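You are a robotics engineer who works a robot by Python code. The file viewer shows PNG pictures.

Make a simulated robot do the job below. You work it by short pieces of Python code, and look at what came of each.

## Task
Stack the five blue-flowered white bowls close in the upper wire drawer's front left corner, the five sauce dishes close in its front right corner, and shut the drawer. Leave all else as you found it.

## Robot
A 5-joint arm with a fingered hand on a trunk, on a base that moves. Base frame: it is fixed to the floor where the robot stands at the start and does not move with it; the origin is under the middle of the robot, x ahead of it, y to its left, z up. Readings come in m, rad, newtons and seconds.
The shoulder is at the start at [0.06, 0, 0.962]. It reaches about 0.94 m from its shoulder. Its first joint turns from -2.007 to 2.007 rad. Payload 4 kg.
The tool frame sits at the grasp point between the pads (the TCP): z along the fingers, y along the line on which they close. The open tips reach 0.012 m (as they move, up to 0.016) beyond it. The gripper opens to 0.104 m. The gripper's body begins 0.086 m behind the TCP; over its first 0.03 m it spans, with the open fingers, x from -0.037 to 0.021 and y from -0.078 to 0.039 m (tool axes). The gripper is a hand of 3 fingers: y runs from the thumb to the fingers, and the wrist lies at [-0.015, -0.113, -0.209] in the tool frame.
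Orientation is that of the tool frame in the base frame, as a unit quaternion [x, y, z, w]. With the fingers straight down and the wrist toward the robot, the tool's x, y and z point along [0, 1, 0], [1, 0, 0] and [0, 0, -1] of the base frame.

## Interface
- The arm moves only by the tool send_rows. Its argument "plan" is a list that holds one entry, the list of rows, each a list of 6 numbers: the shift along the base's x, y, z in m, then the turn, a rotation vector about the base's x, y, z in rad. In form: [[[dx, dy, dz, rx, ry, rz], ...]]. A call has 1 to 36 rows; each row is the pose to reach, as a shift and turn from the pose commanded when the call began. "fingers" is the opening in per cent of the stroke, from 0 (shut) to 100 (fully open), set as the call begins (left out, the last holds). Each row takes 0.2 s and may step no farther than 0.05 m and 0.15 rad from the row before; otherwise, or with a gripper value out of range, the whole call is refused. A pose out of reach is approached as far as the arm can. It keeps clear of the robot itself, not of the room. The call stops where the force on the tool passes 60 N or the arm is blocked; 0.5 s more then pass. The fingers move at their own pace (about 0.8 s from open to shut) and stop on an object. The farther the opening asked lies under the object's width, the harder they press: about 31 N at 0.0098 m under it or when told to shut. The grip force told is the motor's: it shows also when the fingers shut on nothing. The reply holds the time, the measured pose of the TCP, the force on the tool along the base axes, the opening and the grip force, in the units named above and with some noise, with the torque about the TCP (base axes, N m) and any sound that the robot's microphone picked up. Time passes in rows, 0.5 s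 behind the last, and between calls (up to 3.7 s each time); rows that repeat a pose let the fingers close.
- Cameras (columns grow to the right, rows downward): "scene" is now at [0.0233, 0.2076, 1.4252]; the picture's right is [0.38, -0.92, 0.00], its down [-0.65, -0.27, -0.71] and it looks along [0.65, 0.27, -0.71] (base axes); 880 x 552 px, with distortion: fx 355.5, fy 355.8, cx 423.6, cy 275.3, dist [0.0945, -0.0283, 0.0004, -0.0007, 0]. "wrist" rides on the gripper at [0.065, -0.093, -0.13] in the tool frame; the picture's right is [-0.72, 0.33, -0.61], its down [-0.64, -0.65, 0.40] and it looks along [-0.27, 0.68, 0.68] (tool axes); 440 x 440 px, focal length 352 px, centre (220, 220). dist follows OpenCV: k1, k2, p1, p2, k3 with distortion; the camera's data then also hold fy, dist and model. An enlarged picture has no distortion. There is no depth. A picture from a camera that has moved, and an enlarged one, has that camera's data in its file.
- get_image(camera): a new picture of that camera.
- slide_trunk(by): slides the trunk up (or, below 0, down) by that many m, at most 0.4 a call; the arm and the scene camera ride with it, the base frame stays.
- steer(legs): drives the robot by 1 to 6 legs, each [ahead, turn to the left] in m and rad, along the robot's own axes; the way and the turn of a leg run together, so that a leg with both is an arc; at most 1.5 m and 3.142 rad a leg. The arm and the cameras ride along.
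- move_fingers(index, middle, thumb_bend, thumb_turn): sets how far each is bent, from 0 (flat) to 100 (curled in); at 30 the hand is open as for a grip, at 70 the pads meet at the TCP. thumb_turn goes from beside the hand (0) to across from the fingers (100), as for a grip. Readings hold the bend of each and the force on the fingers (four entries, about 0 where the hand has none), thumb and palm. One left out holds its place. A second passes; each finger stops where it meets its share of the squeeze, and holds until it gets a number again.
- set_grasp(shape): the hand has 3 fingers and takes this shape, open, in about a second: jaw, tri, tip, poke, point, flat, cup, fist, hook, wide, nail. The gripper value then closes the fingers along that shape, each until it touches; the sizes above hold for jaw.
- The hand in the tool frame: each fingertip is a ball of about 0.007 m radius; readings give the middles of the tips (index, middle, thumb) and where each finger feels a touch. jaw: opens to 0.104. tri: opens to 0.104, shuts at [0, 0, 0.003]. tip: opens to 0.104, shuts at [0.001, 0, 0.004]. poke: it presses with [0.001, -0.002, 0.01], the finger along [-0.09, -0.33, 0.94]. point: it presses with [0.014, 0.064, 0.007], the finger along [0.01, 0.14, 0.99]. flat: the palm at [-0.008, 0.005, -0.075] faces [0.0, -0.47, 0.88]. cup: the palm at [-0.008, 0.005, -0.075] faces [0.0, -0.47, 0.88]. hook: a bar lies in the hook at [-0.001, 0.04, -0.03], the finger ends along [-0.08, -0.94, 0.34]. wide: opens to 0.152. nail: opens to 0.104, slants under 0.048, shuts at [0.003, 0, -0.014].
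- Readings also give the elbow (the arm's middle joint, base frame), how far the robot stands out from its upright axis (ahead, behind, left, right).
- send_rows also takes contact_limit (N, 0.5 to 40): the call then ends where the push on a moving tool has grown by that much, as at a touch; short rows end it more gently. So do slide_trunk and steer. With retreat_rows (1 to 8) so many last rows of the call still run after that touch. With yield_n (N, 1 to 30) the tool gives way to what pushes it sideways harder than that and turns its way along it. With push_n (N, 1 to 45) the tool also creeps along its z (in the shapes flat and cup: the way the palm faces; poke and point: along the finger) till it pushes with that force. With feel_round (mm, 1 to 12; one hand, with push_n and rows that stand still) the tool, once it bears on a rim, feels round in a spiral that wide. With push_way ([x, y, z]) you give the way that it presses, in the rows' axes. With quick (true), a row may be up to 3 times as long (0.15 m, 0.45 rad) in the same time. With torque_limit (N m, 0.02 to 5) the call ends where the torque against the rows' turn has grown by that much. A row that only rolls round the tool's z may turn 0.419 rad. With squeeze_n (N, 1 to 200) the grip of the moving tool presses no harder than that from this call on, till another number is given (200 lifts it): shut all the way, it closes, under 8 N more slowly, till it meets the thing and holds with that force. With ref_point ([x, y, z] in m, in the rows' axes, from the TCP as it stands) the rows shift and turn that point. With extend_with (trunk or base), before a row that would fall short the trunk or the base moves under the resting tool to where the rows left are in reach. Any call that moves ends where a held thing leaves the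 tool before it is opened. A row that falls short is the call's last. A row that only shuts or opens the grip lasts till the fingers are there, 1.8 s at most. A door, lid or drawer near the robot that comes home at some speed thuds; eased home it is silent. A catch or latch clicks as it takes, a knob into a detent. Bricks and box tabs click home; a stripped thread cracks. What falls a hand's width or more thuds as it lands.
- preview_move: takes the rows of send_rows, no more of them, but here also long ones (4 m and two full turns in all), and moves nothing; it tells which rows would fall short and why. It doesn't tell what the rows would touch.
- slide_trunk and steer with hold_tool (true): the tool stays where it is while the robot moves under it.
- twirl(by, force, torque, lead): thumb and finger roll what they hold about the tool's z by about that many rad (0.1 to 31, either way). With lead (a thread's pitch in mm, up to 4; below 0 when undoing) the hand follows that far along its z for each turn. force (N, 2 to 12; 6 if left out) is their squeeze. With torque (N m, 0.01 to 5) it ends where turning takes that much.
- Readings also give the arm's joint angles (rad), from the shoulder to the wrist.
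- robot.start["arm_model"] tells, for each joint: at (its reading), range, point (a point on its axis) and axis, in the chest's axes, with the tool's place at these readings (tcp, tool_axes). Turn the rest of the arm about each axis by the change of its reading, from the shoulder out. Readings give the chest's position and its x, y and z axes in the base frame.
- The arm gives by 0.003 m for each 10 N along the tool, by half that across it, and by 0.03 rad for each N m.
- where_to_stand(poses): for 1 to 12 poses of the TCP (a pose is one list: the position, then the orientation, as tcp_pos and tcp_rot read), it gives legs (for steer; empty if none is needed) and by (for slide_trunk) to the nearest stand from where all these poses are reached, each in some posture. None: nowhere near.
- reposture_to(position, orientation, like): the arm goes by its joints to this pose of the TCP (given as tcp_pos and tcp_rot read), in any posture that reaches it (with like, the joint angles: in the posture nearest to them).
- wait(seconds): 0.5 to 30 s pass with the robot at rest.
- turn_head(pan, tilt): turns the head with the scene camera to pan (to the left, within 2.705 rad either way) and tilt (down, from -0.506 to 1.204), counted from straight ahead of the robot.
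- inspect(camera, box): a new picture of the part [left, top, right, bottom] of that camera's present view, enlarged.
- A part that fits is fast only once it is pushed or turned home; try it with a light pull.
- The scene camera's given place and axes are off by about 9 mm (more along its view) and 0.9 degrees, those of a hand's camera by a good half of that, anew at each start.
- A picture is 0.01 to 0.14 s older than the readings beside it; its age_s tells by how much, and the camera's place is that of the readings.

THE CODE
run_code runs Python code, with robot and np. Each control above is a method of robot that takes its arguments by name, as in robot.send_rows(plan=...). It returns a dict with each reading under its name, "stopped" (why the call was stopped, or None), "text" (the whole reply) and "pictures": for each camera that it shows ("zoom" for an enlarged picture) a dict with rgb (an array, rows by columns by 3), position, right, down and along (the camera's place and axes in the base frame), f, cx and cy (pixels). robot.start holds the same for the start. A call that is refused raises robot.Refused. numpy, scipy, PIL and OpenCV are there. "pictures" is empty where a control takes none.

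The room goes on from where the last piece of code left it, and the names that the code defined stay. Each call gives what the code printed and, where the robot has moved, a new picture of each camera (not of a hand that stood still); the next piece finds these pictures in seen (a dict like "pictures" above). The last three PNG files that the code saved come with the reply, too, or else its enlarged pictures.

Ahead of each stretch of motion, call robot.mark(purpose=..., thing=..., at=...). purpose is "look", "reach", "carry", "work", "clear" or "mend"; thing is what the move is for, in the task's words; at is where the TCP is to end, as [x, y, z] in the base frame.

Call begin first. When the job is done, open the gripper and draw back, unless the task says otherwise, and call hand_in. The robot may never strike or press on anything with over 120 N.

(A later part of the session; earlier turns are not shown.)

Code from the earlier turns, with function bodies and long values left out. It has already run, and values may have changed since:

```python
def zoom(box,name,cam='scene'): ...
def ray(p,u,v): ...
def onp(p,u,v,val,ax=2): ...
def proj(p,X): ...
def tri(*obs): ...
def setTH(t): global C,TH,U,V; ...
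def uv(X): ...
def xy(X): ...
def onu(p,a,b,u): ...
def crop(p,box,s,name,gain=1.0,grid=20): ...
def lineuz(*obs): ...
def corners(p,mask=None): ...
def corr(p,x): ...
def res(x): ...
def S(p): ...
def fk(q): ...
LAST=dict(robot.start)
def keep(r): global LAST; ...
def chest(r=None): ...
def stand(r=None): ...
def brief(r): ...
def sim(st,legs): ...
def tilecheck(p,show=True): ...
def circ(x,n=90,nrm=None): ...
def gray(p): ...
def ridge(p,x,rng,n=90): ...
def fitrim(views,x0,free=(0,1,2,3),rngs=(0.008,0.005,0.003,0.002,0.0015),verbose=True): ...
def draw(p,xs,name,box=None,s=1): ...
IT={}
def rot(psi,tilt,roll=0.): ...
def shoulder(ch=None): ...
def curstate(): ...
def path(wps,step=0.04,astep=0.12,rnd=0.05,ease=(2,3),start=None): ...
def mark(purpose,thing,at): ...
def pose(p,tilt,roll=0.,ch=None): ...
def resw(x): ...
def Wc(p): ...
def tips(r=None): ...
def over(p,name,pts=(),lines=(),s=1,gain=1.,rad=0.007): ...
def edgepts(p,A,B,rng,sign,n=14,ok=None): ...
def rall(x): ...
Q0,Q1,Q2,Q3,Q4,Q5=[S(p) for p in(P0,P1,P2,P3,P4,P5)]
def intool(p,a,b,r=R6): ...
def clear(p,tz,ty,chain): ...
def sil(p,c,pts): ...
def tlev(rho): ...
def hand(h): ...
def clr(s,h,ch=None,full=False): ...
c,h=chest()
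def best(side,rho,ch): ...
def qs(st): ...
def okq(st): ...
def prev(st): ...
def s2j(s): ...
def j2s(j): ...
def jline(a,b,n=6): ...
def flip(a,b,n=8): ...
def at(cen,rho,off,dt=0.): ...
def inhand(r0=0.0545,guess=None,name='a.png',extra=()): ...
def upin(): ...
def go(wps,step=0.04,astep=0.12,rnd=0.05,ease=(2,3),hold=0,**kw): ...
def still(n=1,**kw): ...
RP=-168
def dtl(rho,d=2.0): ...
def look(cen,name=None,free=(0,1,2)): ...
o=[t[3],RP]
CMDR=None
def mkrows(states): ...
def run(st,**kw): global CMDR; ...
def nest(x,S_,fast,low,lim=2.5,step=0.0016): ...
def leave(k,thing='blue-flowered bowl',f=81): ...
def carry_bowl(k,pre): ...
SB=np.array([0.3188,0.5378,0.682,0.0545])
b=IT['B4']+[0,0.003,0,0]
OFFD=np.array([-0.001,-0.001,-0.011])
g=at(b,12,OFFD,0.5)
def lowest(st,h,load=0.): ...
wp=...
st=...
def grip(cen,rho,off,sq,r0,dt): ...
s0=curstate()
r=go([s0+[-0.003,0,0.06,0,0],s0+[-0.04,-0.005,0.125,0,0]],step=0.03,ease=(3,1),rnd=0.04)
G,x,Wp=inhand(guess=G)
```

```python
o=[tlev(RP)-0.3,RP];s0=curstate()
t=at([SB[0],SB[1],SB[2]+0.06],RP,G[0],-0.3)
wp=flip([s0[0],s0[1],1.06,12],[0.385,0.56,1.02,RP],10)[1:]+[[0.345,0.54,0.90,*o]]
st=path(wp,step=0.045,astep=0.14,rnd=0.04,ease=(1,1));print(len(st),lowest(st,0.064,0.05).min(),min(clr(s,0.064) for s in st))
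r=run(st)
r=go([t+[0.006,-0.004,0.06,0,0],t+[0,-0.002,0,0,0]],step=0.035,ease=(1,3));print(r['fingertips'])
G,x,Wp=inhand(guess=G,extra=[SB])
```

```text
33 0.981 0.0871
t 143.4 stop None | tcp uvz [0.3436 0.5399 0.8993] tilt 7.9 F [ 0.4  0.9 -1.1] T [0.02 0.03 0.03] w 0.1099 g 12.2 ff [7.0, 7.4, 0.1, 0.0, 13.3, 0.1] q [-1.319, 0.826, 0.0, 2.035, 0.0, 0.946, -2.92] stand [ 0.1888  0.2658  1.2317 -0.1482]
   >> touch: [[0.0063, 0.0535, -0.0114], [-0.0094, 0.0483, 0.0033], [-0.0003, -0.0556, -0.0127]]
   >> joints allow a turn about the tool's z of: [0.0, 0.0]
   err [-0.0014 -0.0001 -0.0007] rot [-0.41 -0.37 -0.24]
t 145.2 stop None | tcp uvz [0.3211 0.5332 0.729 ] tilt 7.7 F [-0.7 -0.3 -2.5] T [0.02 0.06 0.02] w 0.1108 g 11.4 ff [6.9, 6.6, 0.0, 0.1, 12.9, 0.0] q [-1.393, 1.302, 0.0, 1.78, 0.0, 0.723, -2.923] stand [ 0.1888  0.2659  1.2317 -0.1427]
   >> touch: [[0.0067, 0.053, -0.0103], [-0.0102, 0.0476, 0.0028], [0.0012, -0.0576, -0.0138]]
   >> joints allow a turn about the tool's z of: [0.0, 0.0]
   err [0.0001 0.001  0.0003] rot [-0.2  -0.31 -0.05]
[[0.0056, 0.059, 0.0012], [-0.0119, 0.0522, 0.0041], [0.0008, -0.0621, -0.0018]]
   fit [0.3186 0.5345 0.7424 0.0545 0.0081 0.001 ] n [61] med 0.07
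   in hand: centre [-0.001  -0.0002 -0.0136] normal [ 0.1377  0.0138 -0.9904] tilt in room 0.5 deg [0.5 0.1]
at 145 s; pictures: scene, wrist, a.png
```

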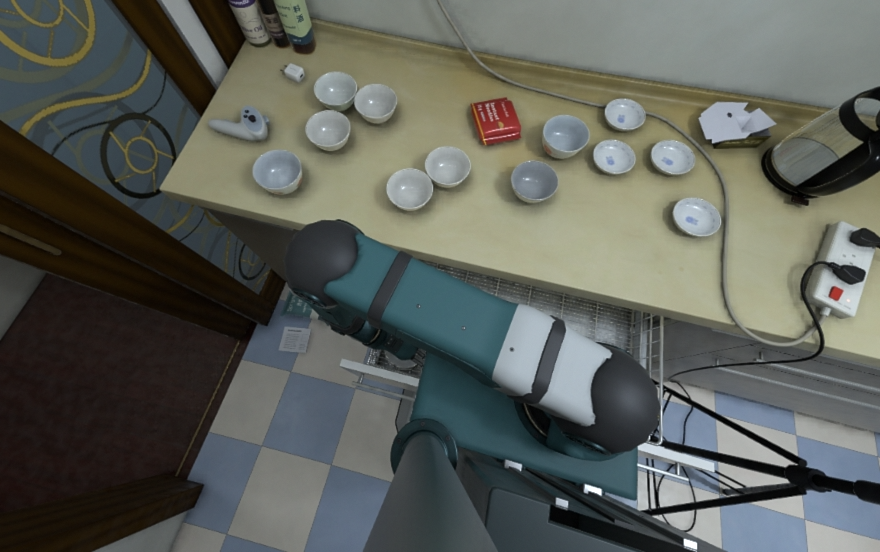

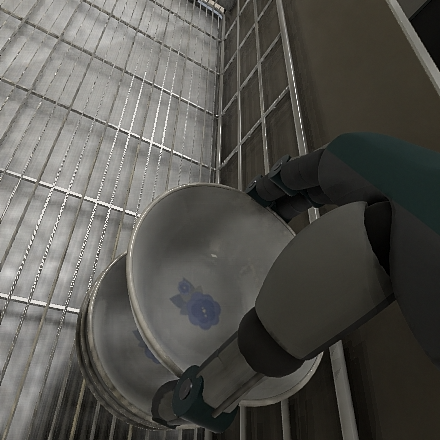

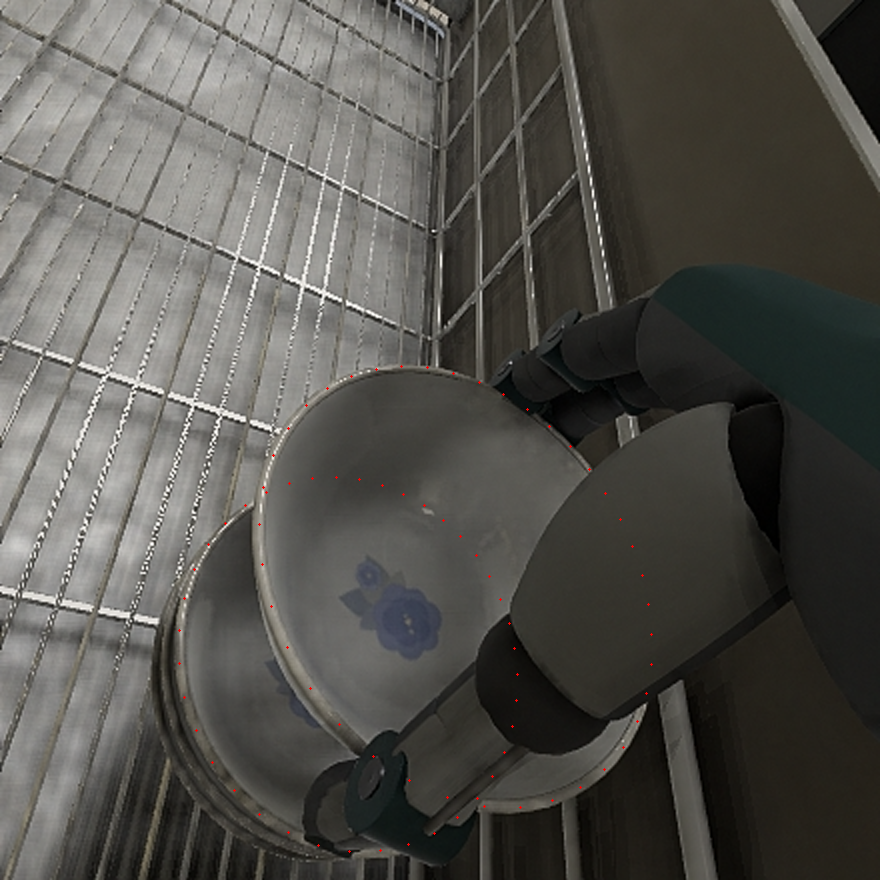

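```python
SB=np.array([0.318,0.537,0.6815,0.0545])
r=nest(x,SB,0.032,0.011)
G,x,Wp=inhand(guess=G,extra=[SB])
```

```text
clear {'panel': (0.0253, 'mP'), 'front': (0.0109, 'mP'), 'left': (-0.0003, 'tI'), 'right': (0.5534, 'iD'), 'counter': (0.0979, 'cam')}
t 147.1 stop None | tcp uvz [0.3195 0.535  0.7008] tilt 7.8 F [ 0.   0.  -2.1] T [ 0.01  0.01 -0.01] w 0.1113 g 12.5 ff [6.9, 6.8, 0.0, 0.1, 13.1, 0.0] q [-1.398, 1.384, 0.0, 1.702, 0.0, 0.719, -2.918] stand [ 0.1887  0.2659  1.2317 -0.1427]
   >> touch: [[0.0068, 0.053, -0.0111], [-0.0099, 0.0485, 0.0027], [0.001, -0.057, -0.0132]]
   >> joints allow a turn about the tool's z of: [0.0, 0.0]
   err [-0.0011 -0.0007  0.0007] rot [-0.24 -0.42 -0.26]
t 149.4 stop stopped in row 9: the force on the tool changed by as much as was asked; the commanded pose now lies on the row's line, as far along as the tool got | tcp uvz [0.3191 0.5339 0.6911] tilt 7.8 F [ 0.1 -0.3  0.2] T [-0.01  0.03  0.  ] w 0.1113 g 12.1 ff [6.7, 7.7, 0.0, 0.1, 13.1, 0.1] q [-1.396, 1.415, 0.0, 1.67, 0.0, 0.721, -2.92] stand [ 0.1887  0.2658  1.2316 -0.1427]
   >> touch: [[0.0067, 0.0533, -0.0113], [-0.0094, 0.048, 0.0036], [0.001, -0.0573, -0.0131]]
   >> joints allow a turn about the tool's z of: [0.0, 0.0]
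   >> stopped in row 9: the force on the tool changed by as much as was asked; the commanded pose now lies on the row's line, as far along as the tool got
   err [-0.0014 -0.0017  0.012 ] rot [-0.34 -0.38 -0.36]
   rim over stack 0.0230 [[0.0056, 0.059, 0.0012], [-0.0119, 0.0522, 0.0041], [0.0005, -0.0607, -0.0014]]
   fit [ 0.3163  0.5374  0.7034  0.0545  0.0055 -0.0048] n [58] med 0.07
   in hand: centre [-0.0021 -0.0021 -0.0128] normal [ 0.1334  0.0152 -0.9909] tilt in room 0.4 deg [ 0.3 -0.3]
at 149 s; pictures: scene, wrist, a.png
```

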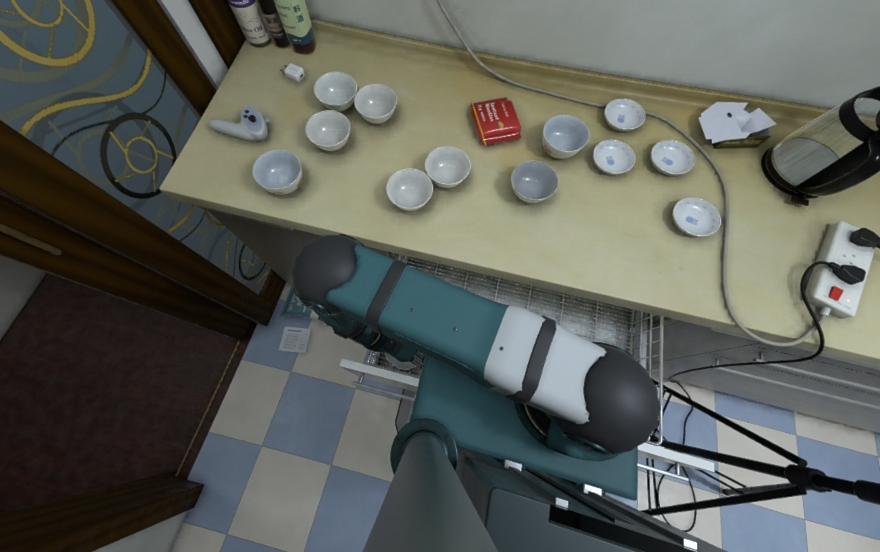

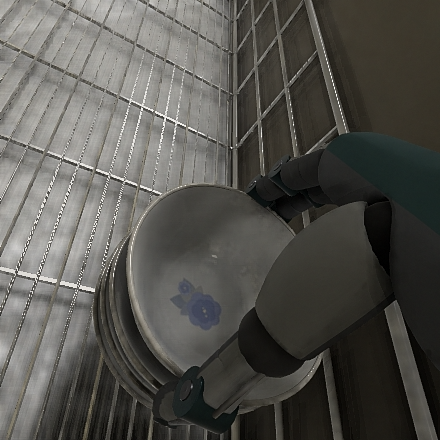

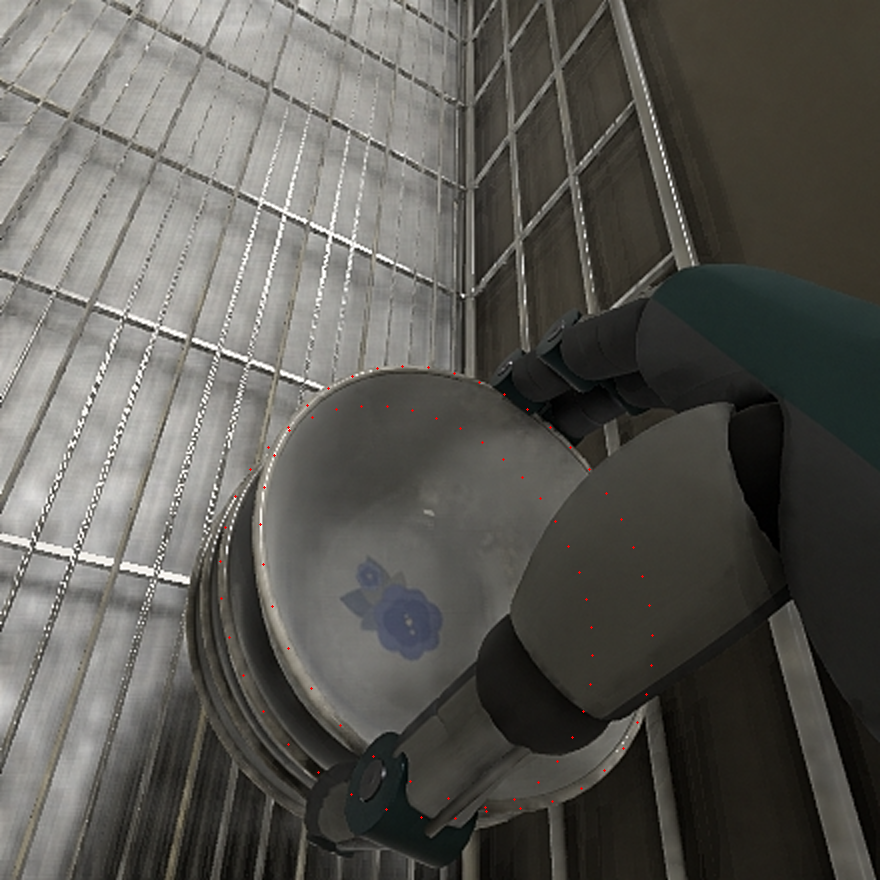

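```python
s0=leave(4)
o=[tlev(RP)-1.0,RP]
wp=[s0+[0.001,0,0.03,0,0],s0+[0.008,-0.004,0.10,0,0],[0.345,0.54,0.87,*o],[0.41,0.55,1.0,*o],[0.56,0.44,1.03,*o],[0.62,0.33,1.03,*o]]
st=path(wp,step=0.045,rnd=0.05,ease=(4,3));print(len(st),min(clr(s,0.069) for s in st))
run(st)
Zs=S(zoom([355,310,455,385],'z.png'))
xs=fitrim([Zs],np.r_[SB[0],SB[1]-0.003,0.695,0.0545],free=(0,1,2),rngs=(0.004,0.002,0.001))
```

```text
t 151.1 stop None | tcp uvz [0.3191 0.5341 0.6911] tilt 7.8 F [-0.3 -0.1  0.2] T [-0.03 -0.02  0.  ] w 0.123 g 0.0 ff [0.1, 0.1, 0.1, 0.0, 0.1, 0.0] q [-1.396, 1.415, 0.0, 1.672, 0.0, 0.719, -2.92] stand [ 0.1887  0.2658  1.2317 -0.1427]
   >> mean force: [-0.07, -0.2, 0.07]
   >> joints allow a turn about the tool's z of: [0.0, 0.0]
18 0.0004
t 155.8 stop None | tcp uvz [0.6204 0.331  1.0279] tilt 7.8 F [ 1.3  0.4 -0.2] T [ 0.01 -0.    0.06] w 0.1235 g 0.0 ff [0.0, 0.0, 0.0, 0.0, 0.0, 0.0] q [-0.232, 0.67, 0.0, 1.758, 0.0, 1.396, -2.927] stand [ 0.1888  0.2656  1.2317 -0.1482]
   >> joints allow a turn about the tool's z of: [0.0, 0.0]
   err [ 0.0004  0.001  -0.0021] rot [-0.21  0.56 -0.17]
   fit [0.3197 0.5333 0.6953 0.0545] n [89] med 0.1
at 156 s; pictures: scene, wrist, z.png
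```

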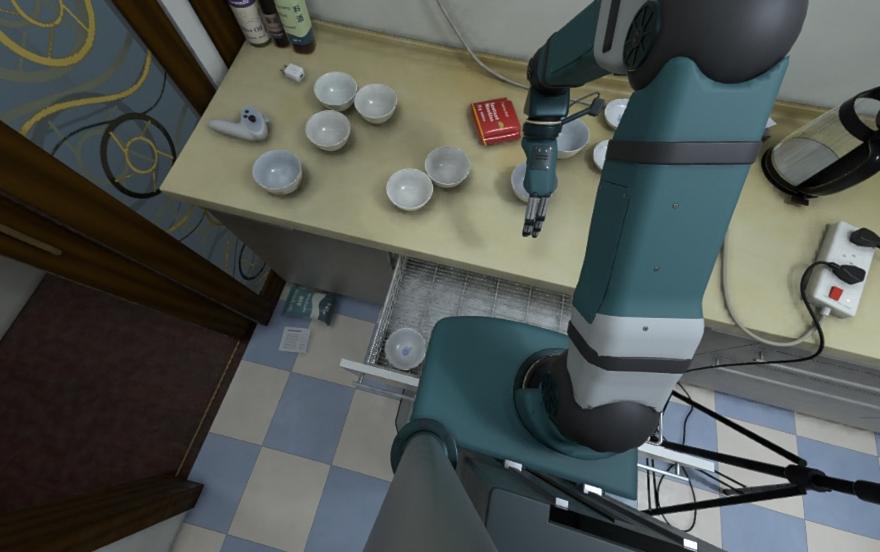

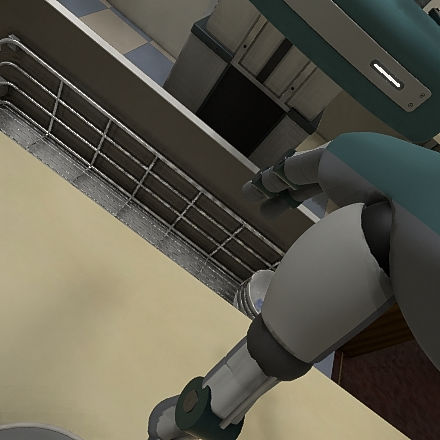

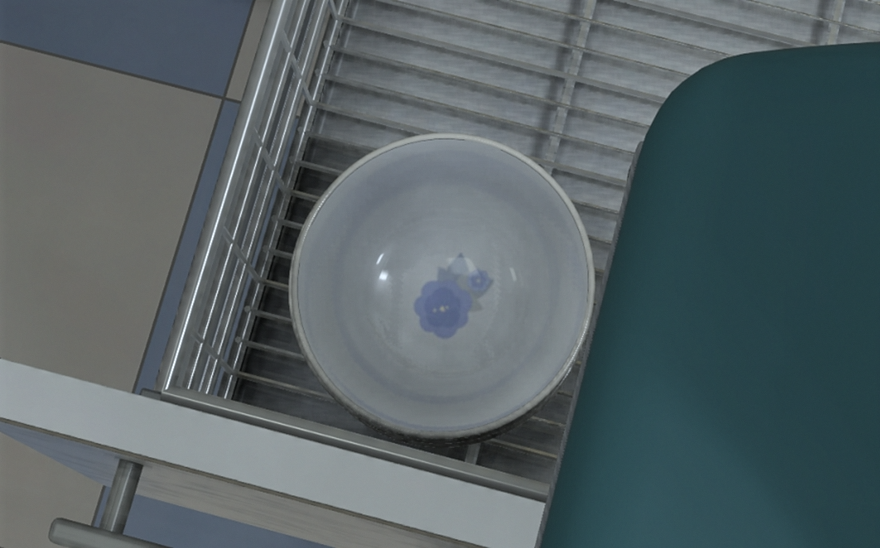

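```python
def drive(legs,**kw):
    global CMDR
    print(sim(stand(),legs));r=brief(robot.steer(legs=[[float(a),float(b)] for a,b in legs],**kw));CMDR=None;return r
mark('reach','blue-flowered bowl 5',[0.741,-0.911,0.93])
st=stand()
r=drive([[-(st[0]+0.40),0],[0,np.radians(-90-st[3])]]);print(r['stands out'])
```

```text
[[ -0.4      0.2671  -0.1482]
 [ -0.4      0.2671 -90.    ]]
t 162.8 stop None | tcp uvz [-0.3386 -0.1644  1.0296] tilt 8.0 F [ 0.4 -0.2  0.6] T [ 0.01  0.01 -0.02] w 0.1235 g 0.1 ff [0.0, 0.0, 0.0, 0.0, 0.0, 0.0] q [-0.23, 0.67, 0.0, 1.758, 0.0, 1.398, -2.923] stand [ -0.4033   0.2675   1.2314 -89.8129]
[0.609, 0.286, 0.326, 0.326]
at 163 s; pictures: scene, wrist
```

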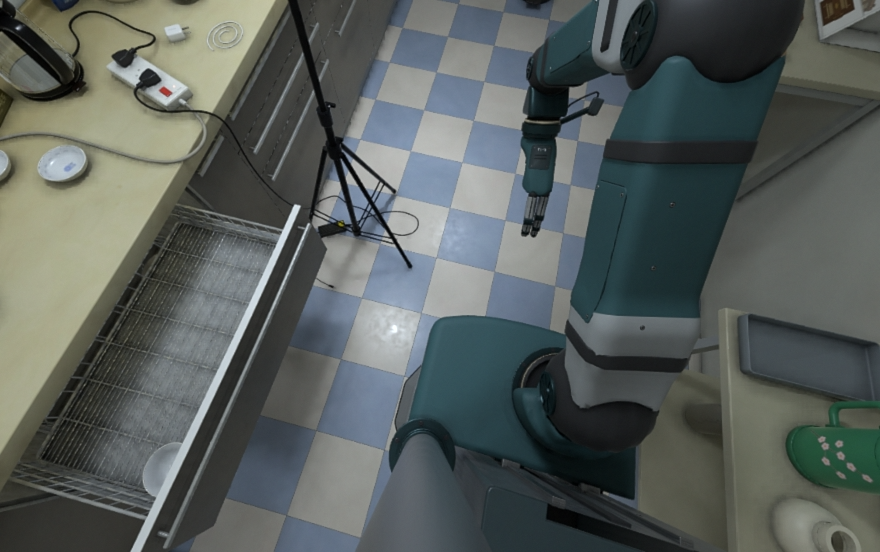

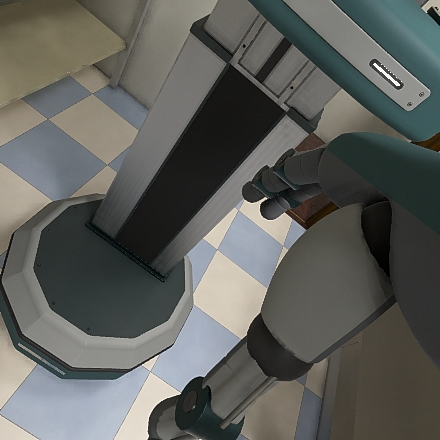

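```python
Q13=S(seen['scene']);W13=Wc(seen['wrist'])
print('table1',uv(onp(Q13,720,310,0.75)),uv(onp(Q13,730,550,0.75)))
print('table2',uv(onp(Q13,775,78,0.75)),uv(onp(Q13,878,97,0.75)),'wall foot',uv(onp(Q13,740,197,0)),uv(onp(Q13,878,110,0)))
print('P1 right border',[uv(onp(Q1,878,b,0.0)).round(2) for b in(305,400,500)],uv(onp(Q1,862,307,0)),[uv(onp(Q1,878,b,0.75)).round(2) for b in(200,300,400)])
print('feet',[uv(onp(Q13,*a,0.01)).round(3) for a in((410,266),(394,192),(418,224),(333,287))])
print('free floor seen',[uv(onp(Q13,*a,0.0)).round(2) for a in((565,290),(600,150),(625,85),(540,8))])
crop(Q13,(600,0,880,330),2.5,'a.png',1.3)
```

```text
table1 [-0.8896 -0.1593  0.75  ] [-0.8882  0.3593  0.75  ]
table2 [-1.0559 -1.      0.75  ] [-1.3551 -0.9928  0.75  ] wall foot [-1.5412 -1.1644  0.    ] [-2.2711 -1.9275  0.    ]
P1 right border [array([-0.97, -2.71,  0.  ]), array([-0.9 , -1.88,  0.  ]), array([-0.85, -1.33,  0.  ])] [-0.9014 -2.6339  0.    ] [array([-0.51, -2.08,  0.75]), array([-0.44, -1.27,  0.75]), array([-0.4 , -0.84,  0.75])]
feet [array([ 0.011, -0.356,  0.01 ]), array([ 0.209, -0.75 ,  0.01 ]), array([ 0.033, -0.596,  0.01 ]), array([ 0.344, -0.154,  0.01 ])]
free floor seen [array([-0.75, -0.43,  0.  ]), array([-0.83, -1.3 ,  0.  ]), array([-0.92, -1.8 ,  0.  ]), array([-0.33, -2.33,  0.  ])]
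at 163 s; pictures: a.png
```

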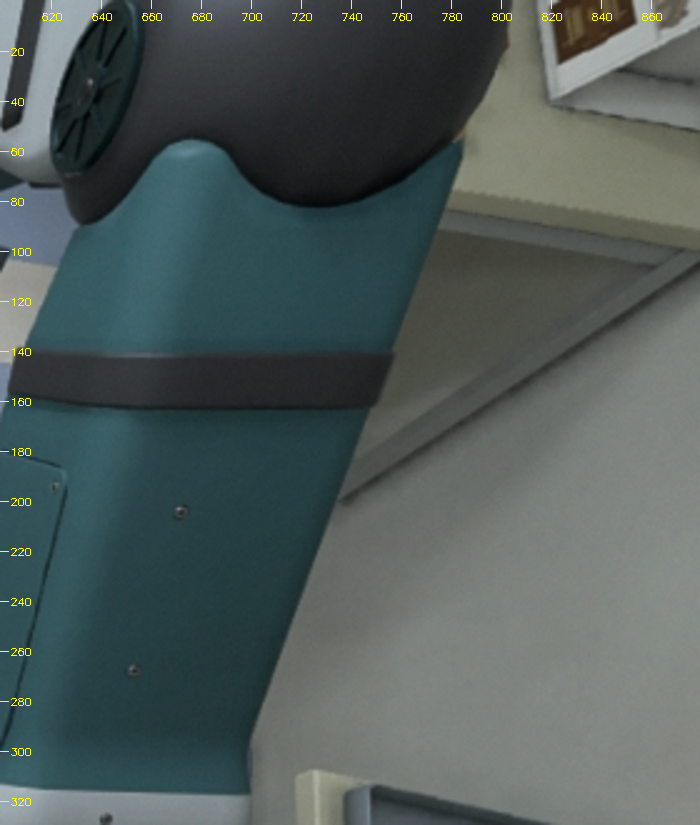

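```python
st=stand();a=np.radians(-st[3])
legs=[[st[1]+0.75,0],[0.4*a,a],[0.2,0]]
r=drive(legs)
Q14=S(seen['scene'])
c=proj(Q14,xy(IT['B5'][:3]))[0];Z14=S(zoom([int(c[0]-130),int(c[1]-70),int(c[0]+70),int(c[1]+55)],'z.png'))
for k in('B5','D5'): print(k,IT[k]);IT[k]=fitrim([Z14],IT[k],free=(0,1))
```

```text
[[ -0.3999  -0.75   -89.8129]
 [  0.      -1.1487   0.    ]
 [  0.2     -1.1487   0.    ]]
t 173.7 stop None | tcp uvz [ 0.6288 -1.0951  1.0296] tilt 8.1 F [-0.3  0.8  0.2] T [-0.   -0.01  0.01] w 0.1235 g 0.0 ff [0.0, 0.0, 0.0, 0.0, 0.1, 0.0] q [-0.232, 0.67, 0.0, 1.758, 0.0, 1.398, -2.922] stand [ 0.1966 -1.1551  1.2325 -0.5143]
   >> cut short: leg 2
Traceback (most recent call last):
  File "code71", line 5, in <module>
    c=proj(Q14,xy(IT['B5'][:3]))[0];Z14=S(zoom([int(c[0]-130),int(c[1]-70),int(c[0]+70),int(c[1]+55)],'z.png'))
                                          ~~~~^^^^^^^^^^^^^^^^^^^^^^^^^^^^^^^^^^^^^^^^^^^^^^^^^^^^^^^^^^^^^^^^
  File "code1", line 9, in zoom
    r=robot.inspect(camera=cam,box=box)
Refused: -137 is not a number from 0 to 552
at 174 s; pictures: scene, wrist
```

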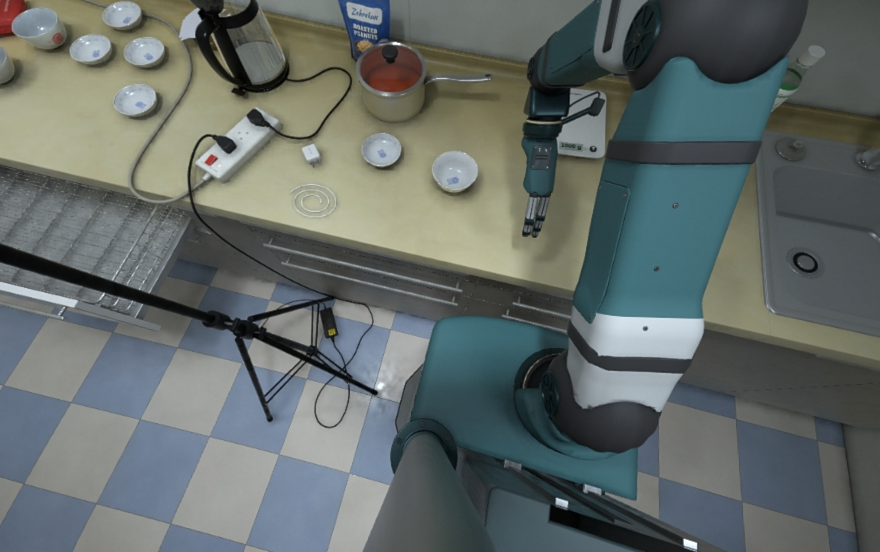

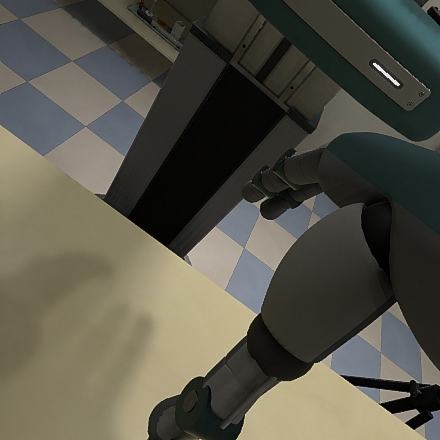

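```python
Q14=S(seen['scene'])
print('feet',[uv(onp(Q14,*a,0.01)).round(3) for a in((269,419),(375,391),(332,299),(328,427))])
Z14=S(zoom([340,115,500,215],'z.png'))
for k in('B5','D5'): print(k,IT[k]);IT[k]=fitrim([Z14],IT[k],free=(0,1))
print('pot handle',uv(onp(Q14,490,77,1.0)),uv(onp(Q14,430,79,0.98)),'pot',uv(onp(Q14,392,68,0.98)),'pot near rim',uv(onp(Q14,390,94,0.98)))
```

```text
feet [array([ 0.009, -0.351,  0.01 ]), array([ 0.215, -0.75 ,  0.01 ]), array([ 0.567, -0.428,  0.01 ]), array([ 0.034, -0.6  ,  0.01 ])]
B5 [ 0.7407 -0.9131  0.9391  0.0545]
   fit [ 0.7407 -0.9132  0.9391  0.0545] n [90] med 0.08
D5 [ 0.7761 -0.7123  0.911   0.0497]
   fit [ 0.7766 -0.7138  0.911   0.0497] n [90] med 0.16
pot handle [ 0.9758 -0.9437  1.    ] [ 0.9571 -0.7975  0.98  ] pot [ 0.9677 -0.6954  0.98  ] pot near rim [ 0.886  -0.7127  0.98  ]
at 174 s; pictures: z.png
```

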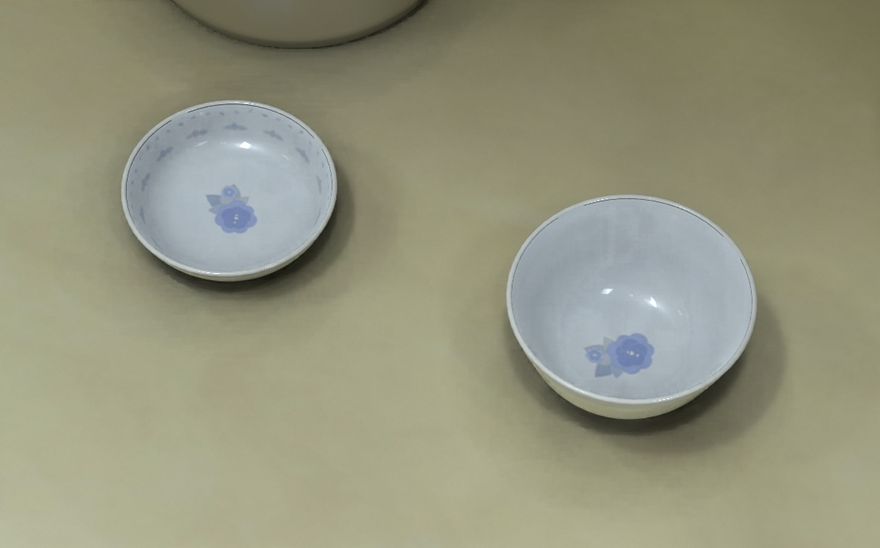

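```python
b=IT['B5']+[0,0.002,0,0];OFFD=np.array([-0.001,-0.001,-0.011]);g=at(b,RP,OFFD,-0.3);o=[g[3],RP]
mark('reach','blue-flowered bowl 5',g)
go([g+[-0.005,-0.01,0.085,0,0],g+[0,0,0.034,0,0]],step=0.04,rnd=0.05,fingers=84)
x=look(b,'a.png')
assert np.abs(x-b).max()<0.005
G,x,Wp=grip([x[0],x[1],(x[2]+0.939)/2],RP,OFFD,12,0.0545,-0.3)
```

```text
t 175.8 stop None | tcp uvz [ 0.7403 -0.9139  0.9613] tilt 7.4 F [-0.2  0.2 -1. ] T [ 0.01 -0.    0.  ] w 0.1272 g 0.0 ff [0.1, 0.0, 0.0, 0.1, 0.1, 0.1] q [-0.515, 1.237, 0.0, 0.846, 0.0, 1.717, -2.927] stand [ 0.1969 -1.155   1.2325 -0.5016]
   >> joints allow a turn about the tool's z of: [0.0, 0.0]
   err [-0.0002 -0.0001 -0.001 ] rot [-0.07 -0.1  -0.2 ]
   fit [ 0.7405 -0.9087  0.9423  0.0545] n [45] med 0.12
   vs expected [-0.0002  0.0025  0.0032]
t 176.9 stop None | tcp uvz [ 0.7403 -0.9092  0.9293] tilt 7.5 F [-0.6  0.4  0.5] T [ 0.02 -0.02  0.01] w 0.1272 g 0.1 ff [0.0, 0.0, 0.0, 0.1, 0.1, 0.0] q [-0.52, 1.307, 0.0, 0.799, 0.0, 1.695, -2.93] stand [ 0.1967 -1.1551  1.2325 -0.5016]
   >> joints allow a turn about the tool's z of: [0.0, 0.0]
   err [ 0.      0.0022 -0.0006] rot [-0.16  0.01  0.06]
t 178.2 stop None | tcp uvz [ 0.7389 -0.9102  0.9309] tilt 7.5 F [-0.7 -0.4  2.2] T [-0.06  0.02 -0.01] w 0.1113 g 0.1 ff [1.7, 0.1, 0.0, 0.0, 0.0, 0.0] q [-0.52, 1.307, 0.0, 0.799, 0.0, 1.698, -2.93] stand [ 0.1965 -1.1552  1.2325 -0.5016]
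   >> mean force: [-0.75, -0.27, 0.74]
   >> touch: [[0.0059, 0.0533, -0.007], -, -]
   >> joints allow a turn about the tool's z of: [0.0, 0.0]
t 179.2 stop None | tcp uvz [ 0.7395 -0.9094  0.9316] tilt 7.5 F [ 0.3 -0.1  3.4] T [-0.   -0.07  0.03] w 0.1059 g 12.3 ff [12.2, 4.8, 0.0, 0.0, 17.7, 0.1] q [-0.52, 1.302, 0.0, 0.805, 0.0, 1.691, -2.929] stand [ 0.1967 -1.1551  1.2325 -0.5016]
   >> mean force: [0.98, 0.78, 2.41]
   >> touch: [[0.0065, 0.0522, -0.008], [-0.0103, 0.0463, 0.0027], [0.0008, -0.0585, -0.0089]]
   >> joints allow a turn about the tool's z of: [0.0, 0.0]
[[0.0063, 0.0613, 0.0028], [-0.0112, 0.0512, 0.0045], [0.0004, -0.0621, -0.001]]
   fit [ 0.741  -0.9099  0.941   0.0545  0.0245 -0.0248] n [56] med 0.13
   in hand: centre [ 0.0022 -0.0013 -0.0092] normal [ 0.1457  0.0307 -0.9889] tilt in room 2.0 deg [ 1.4 -1.4]
at 179 s; pictures: scene, wrist, a.png
```

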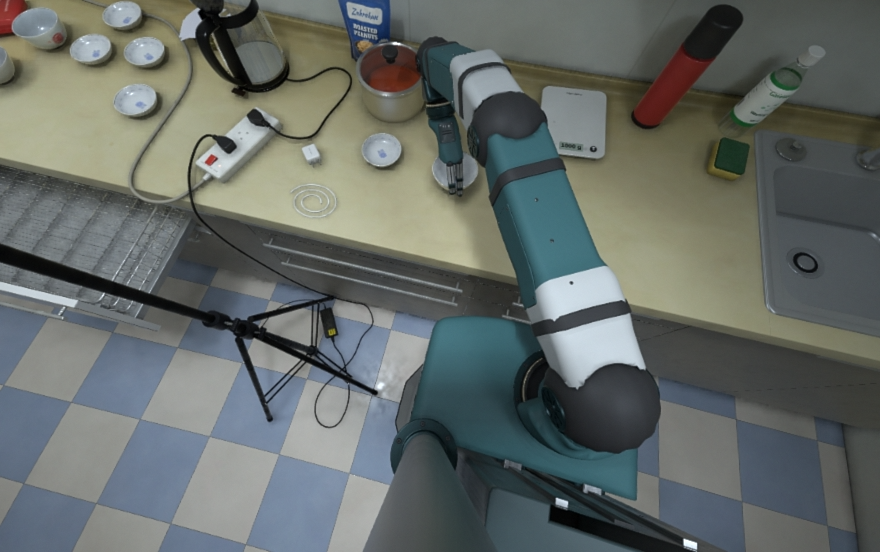

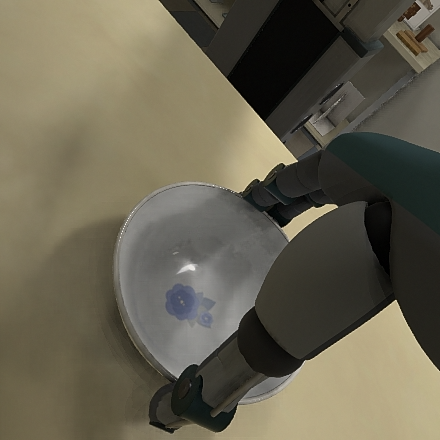

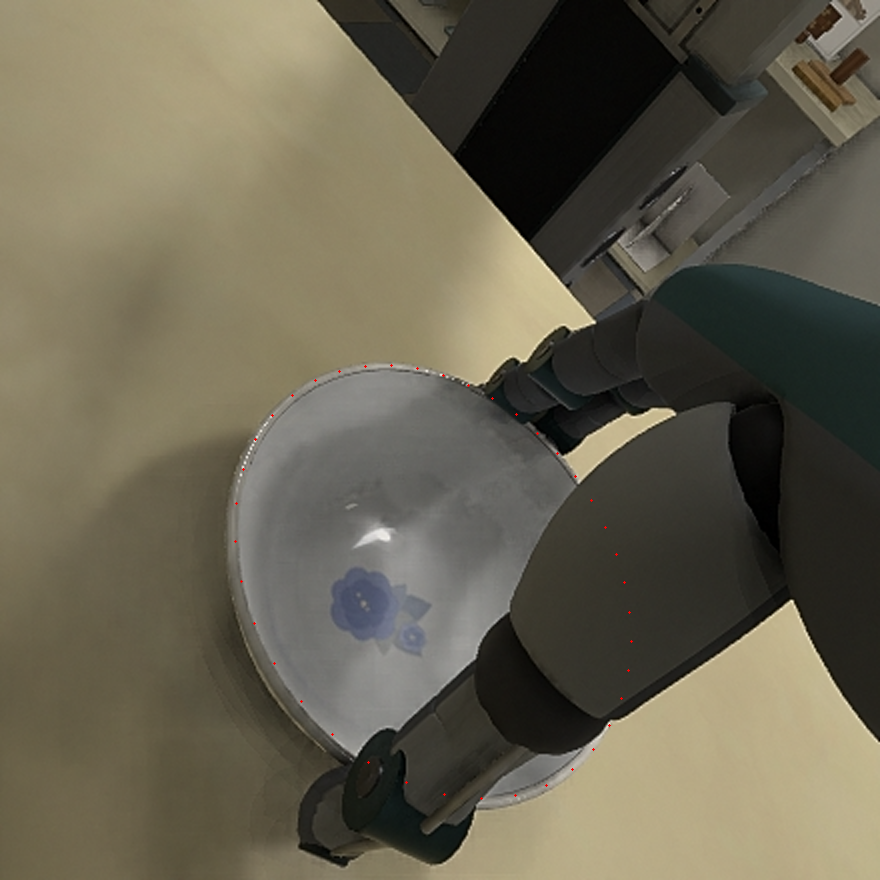

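```python
mark('carry','blue-flowered bowl 5',[0.32,0.535,0.70])
s0=curstate();s0[3:]=o
r=go([s0+[0,0,0.06,0,0],[0.62,-1.0,1.02,*o]],step=0.03,rnd=0.05,ease=(3,3),hold=2);print(r['fingertips'])
G,x,Wp=inhand(guess=G)
```

```text
t 181.7 stop None | tcp uvz [ 0.6205 -1.0001  1.0178] tilt 7.2 F [ 0.2 -0.7 -1.6] T [-0.03  0.03  0.02] w 0.1041 g 12.4 ff [13.0, 4.4, 0.0, 0.0, 16.6, 0.1] q [-0.466, 0.716, 0.0, 1.696, 0.0, 1.391, -2.939] stand [ 0.1968 -1.155   1.2325 -0.5016]
   >> mean force: [0.05, -0.23, -1.29]
   >> touch: [[0.008, 0.0524, -0.0071], [-0.0095, 0.0465, 0.0027], [-0.0004, -0.059, -0.0077]]
   >> joints allow a turn about the tool's z of: [0.0, 0.0]
   err [ 0.0005 -0.0001 -0.0022] rot [0.13 0.26 0.22]
[[0.0057, 0.0599, 0.0022], [-0.0112, 0.0512, 0.0045], [0.0004, -0.0649, -0.0016]]
   fit [ 0.6228 -1.0008  1.0271  0.0545  0.0858  0.0095] n [58] med 0.14
   in hand: centre [ 0.0025 -0.0019 -0.0091] normal [ 0.2079  0.0249 -0.9778] tilt in room 4.9 deg [4.9 0.5]
at 182 s; pictures: scene, wrist, a.png
```

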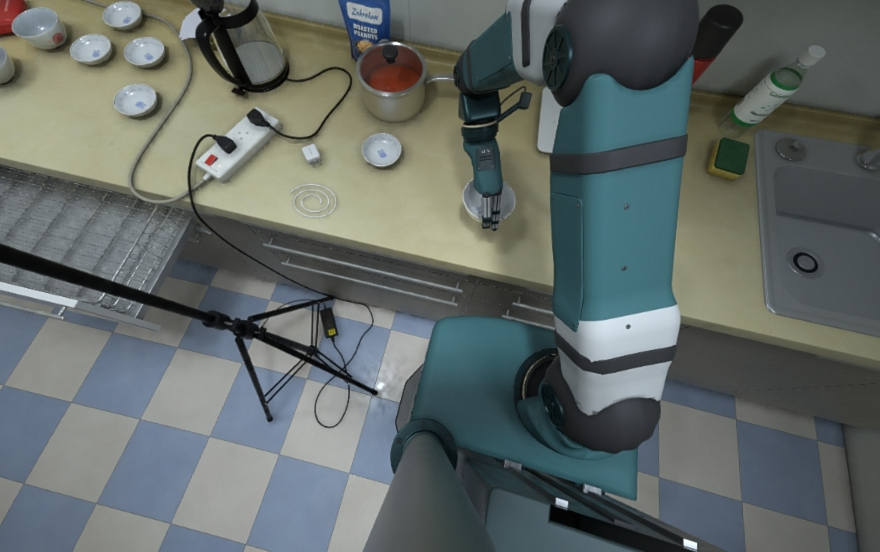

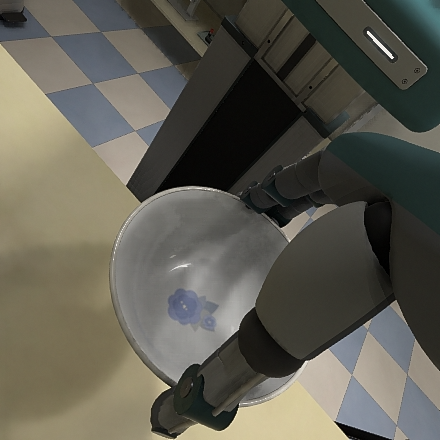

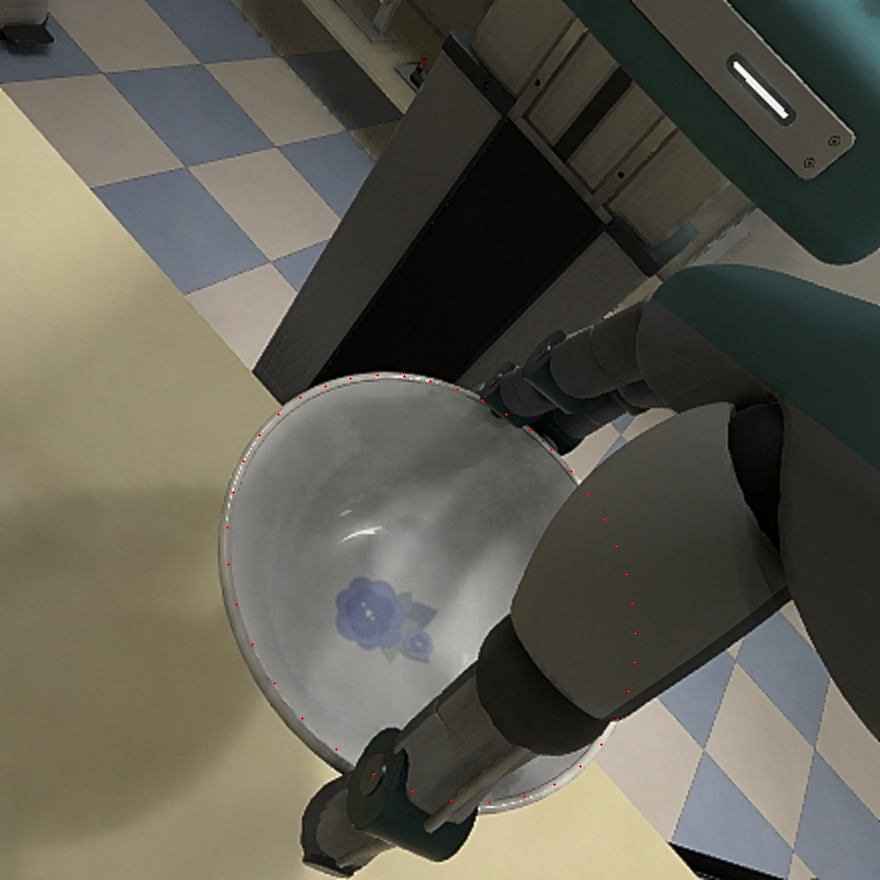

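```python
st=stand();L=(st[0]+0.40)/np.cos(np.radians(st[3]));v1=st[1]-L*np.sin(np.radians(st[3]))
legs=[[-L,0],[0,np.radians(90-st[3])],[0.268-0.4-v1,0],[0.4*np.pi/2,-np.pi/2],[0.2,0]]
r=drive(legs);print(r['fingertips'])
G,x,Wp=inhand(guess=G)
```

```text
[[-0.4    -1.1498 -0.5016]
 [-0.4    -1.1498 90.    ]
 [-0.4    -0.132  90.    ]
 [ 0.      0.268   0.    ]
 [ 0.2     0.268   0.    ]]
t 199.3 stop None | tcp uvz [0.6338 0.4289 1.0188] tilt 7.1 F [ 0.1 -1.  -1. ] T [ 0.02 -0.01  0.02] w 0.1062 g 12.1 ff [12.8, 3.1, 0.0, 0.1, 16.3, 0.0] q [-0.466, 0.712, 0.0, 1.7, 0.0, 1.388, -2.939] stand [0.2109 0.2687 1.2312 0.2831]
   >> touch: [[0.0056, 0.0494, -0.0049], [-0.0102, 0.0455, 0.0036], [-0.0003, -0.0601, -0.0075]]
   >> cut short: leg 4
[[0.0061, 0.0586, 0.0029], [-0.0111, 0.0498, 0.0051], [-0.001, -0.0647, -0.0027]]
   fit [0.6381 0.4286 1.0257 0.0545 0.0555 0.0075] n [60] med 0.05
   in hand: centre [ 0.0025 -0.004  -0.0066] normal [ 0.1786  0.0103 -0.9839] tilt in room 3.2 deg [3.2 0.4]
at 199 s; pictures: scene, wrist, a.png
```

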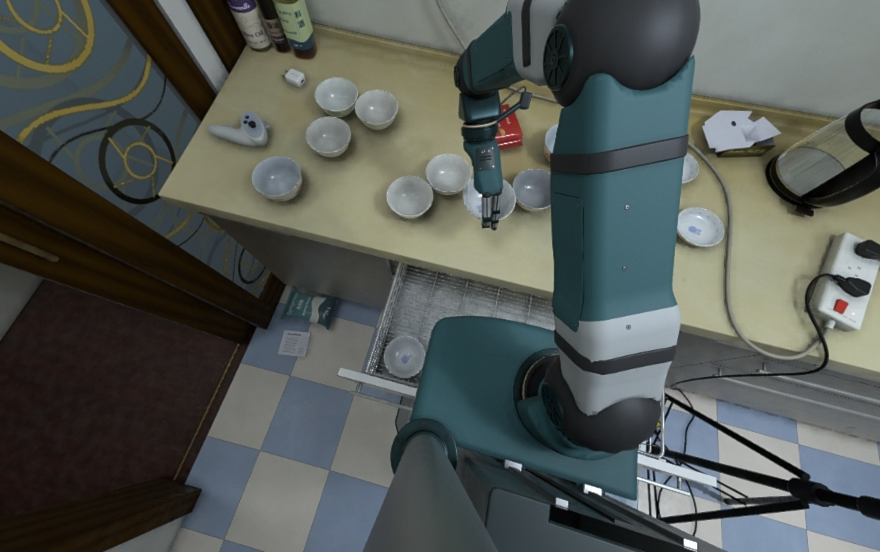

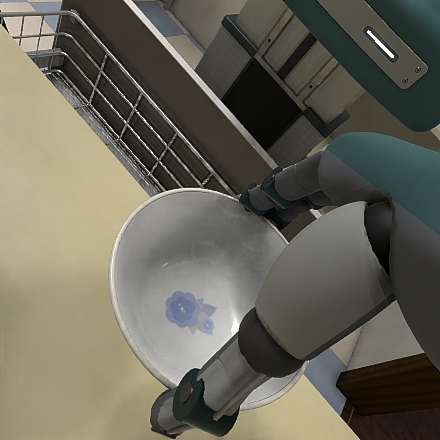

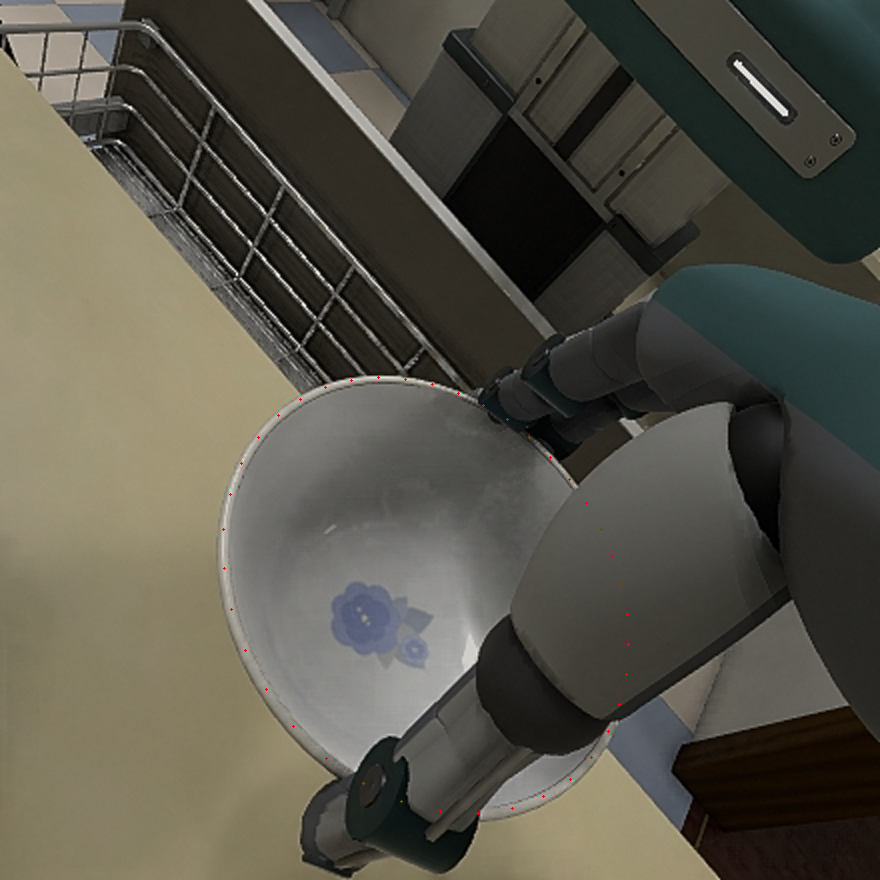

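```python
Zs=S(zoom([355,315,455,390],'z.png'))
xs=fitrim([Zs],np.r_[0.3197,0.5333,0.6953,0.0545],free=(0,1,2),rngs=(0.004,0.002,0.001))
assert np.abs(xs[:2]-[0.3197,0.5333]).max()<0.004
SB=np.array([0.318,0.5368,0.695,0.0545])
t=at([SB[0],SB[1],SB[2]+0.06],RP,G[0],-0.3)
wp=[[0.52,0.51,1.01,*o],[0.395,0.565,0.96,*o],[0.338,0.532,0.88,*o],t+[0.004,-0.003,0.04,0,0],t+[0,-0.002,0,0,0]]
st=path(wp,step=0.036,rnd=0.05,ease=(3,3));print(len(st),min(clr(s,0.064) for s in st),lowest(st,0.064,0.05).min())
r=run(st);print(r['fingertips'])
G,x,Wp=inhand(guess=G,extra=[SB])
```

```text
fit [0.3198 0.5334 0.6948 0.0545] n [84] med 0.17
18 0.0104 0.953
t 203.5 stop None | tcp uvz [0.3166 0.5317 0.7473] tilt 7.5 F [ 0.1  0.6 -1.3] T [-0.01  0.   -0.01] w 0.1061 g 12.1 ff [12.5, 3.3, 0.1, 0.0, 16.1, 0.0] q [-1.484, 1.243, 0.0, 1.855, 0.0, 0.707, -2.929] stand [0.2111 0.2689 1.2312 0.2777]
   >> touch: [[0.0059, 0.0502, -0.0047], [-0.0101, 0.045, 0.0028], [-0.0002, -0.0604, -0.0079]]
   >> joints allow a turn about the tool's z of: [0.0, 0.0]
   err [ 0.0011  0.0004 -0.0008] rot [-0.14 -0.07 -0.01]
[[0.0061, 0.0586, 0.0029], [-0.0111, 0.0498, 0.0051], [-0.001, -0.0647, -0.0027]]
   fit [0.3171 0.5361 0.7557 0.0545 0.0137 0.0329] n [57] med 0.19
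   in hand: centre [ 0.0005 -0.0044 -0.0084] normal [ 0.1644  0.0123 -0.9863] tilt in room 2.0 deg [0.8 1.9]
at 204 s; pictures: scene, wrist, z.png, a.png
```

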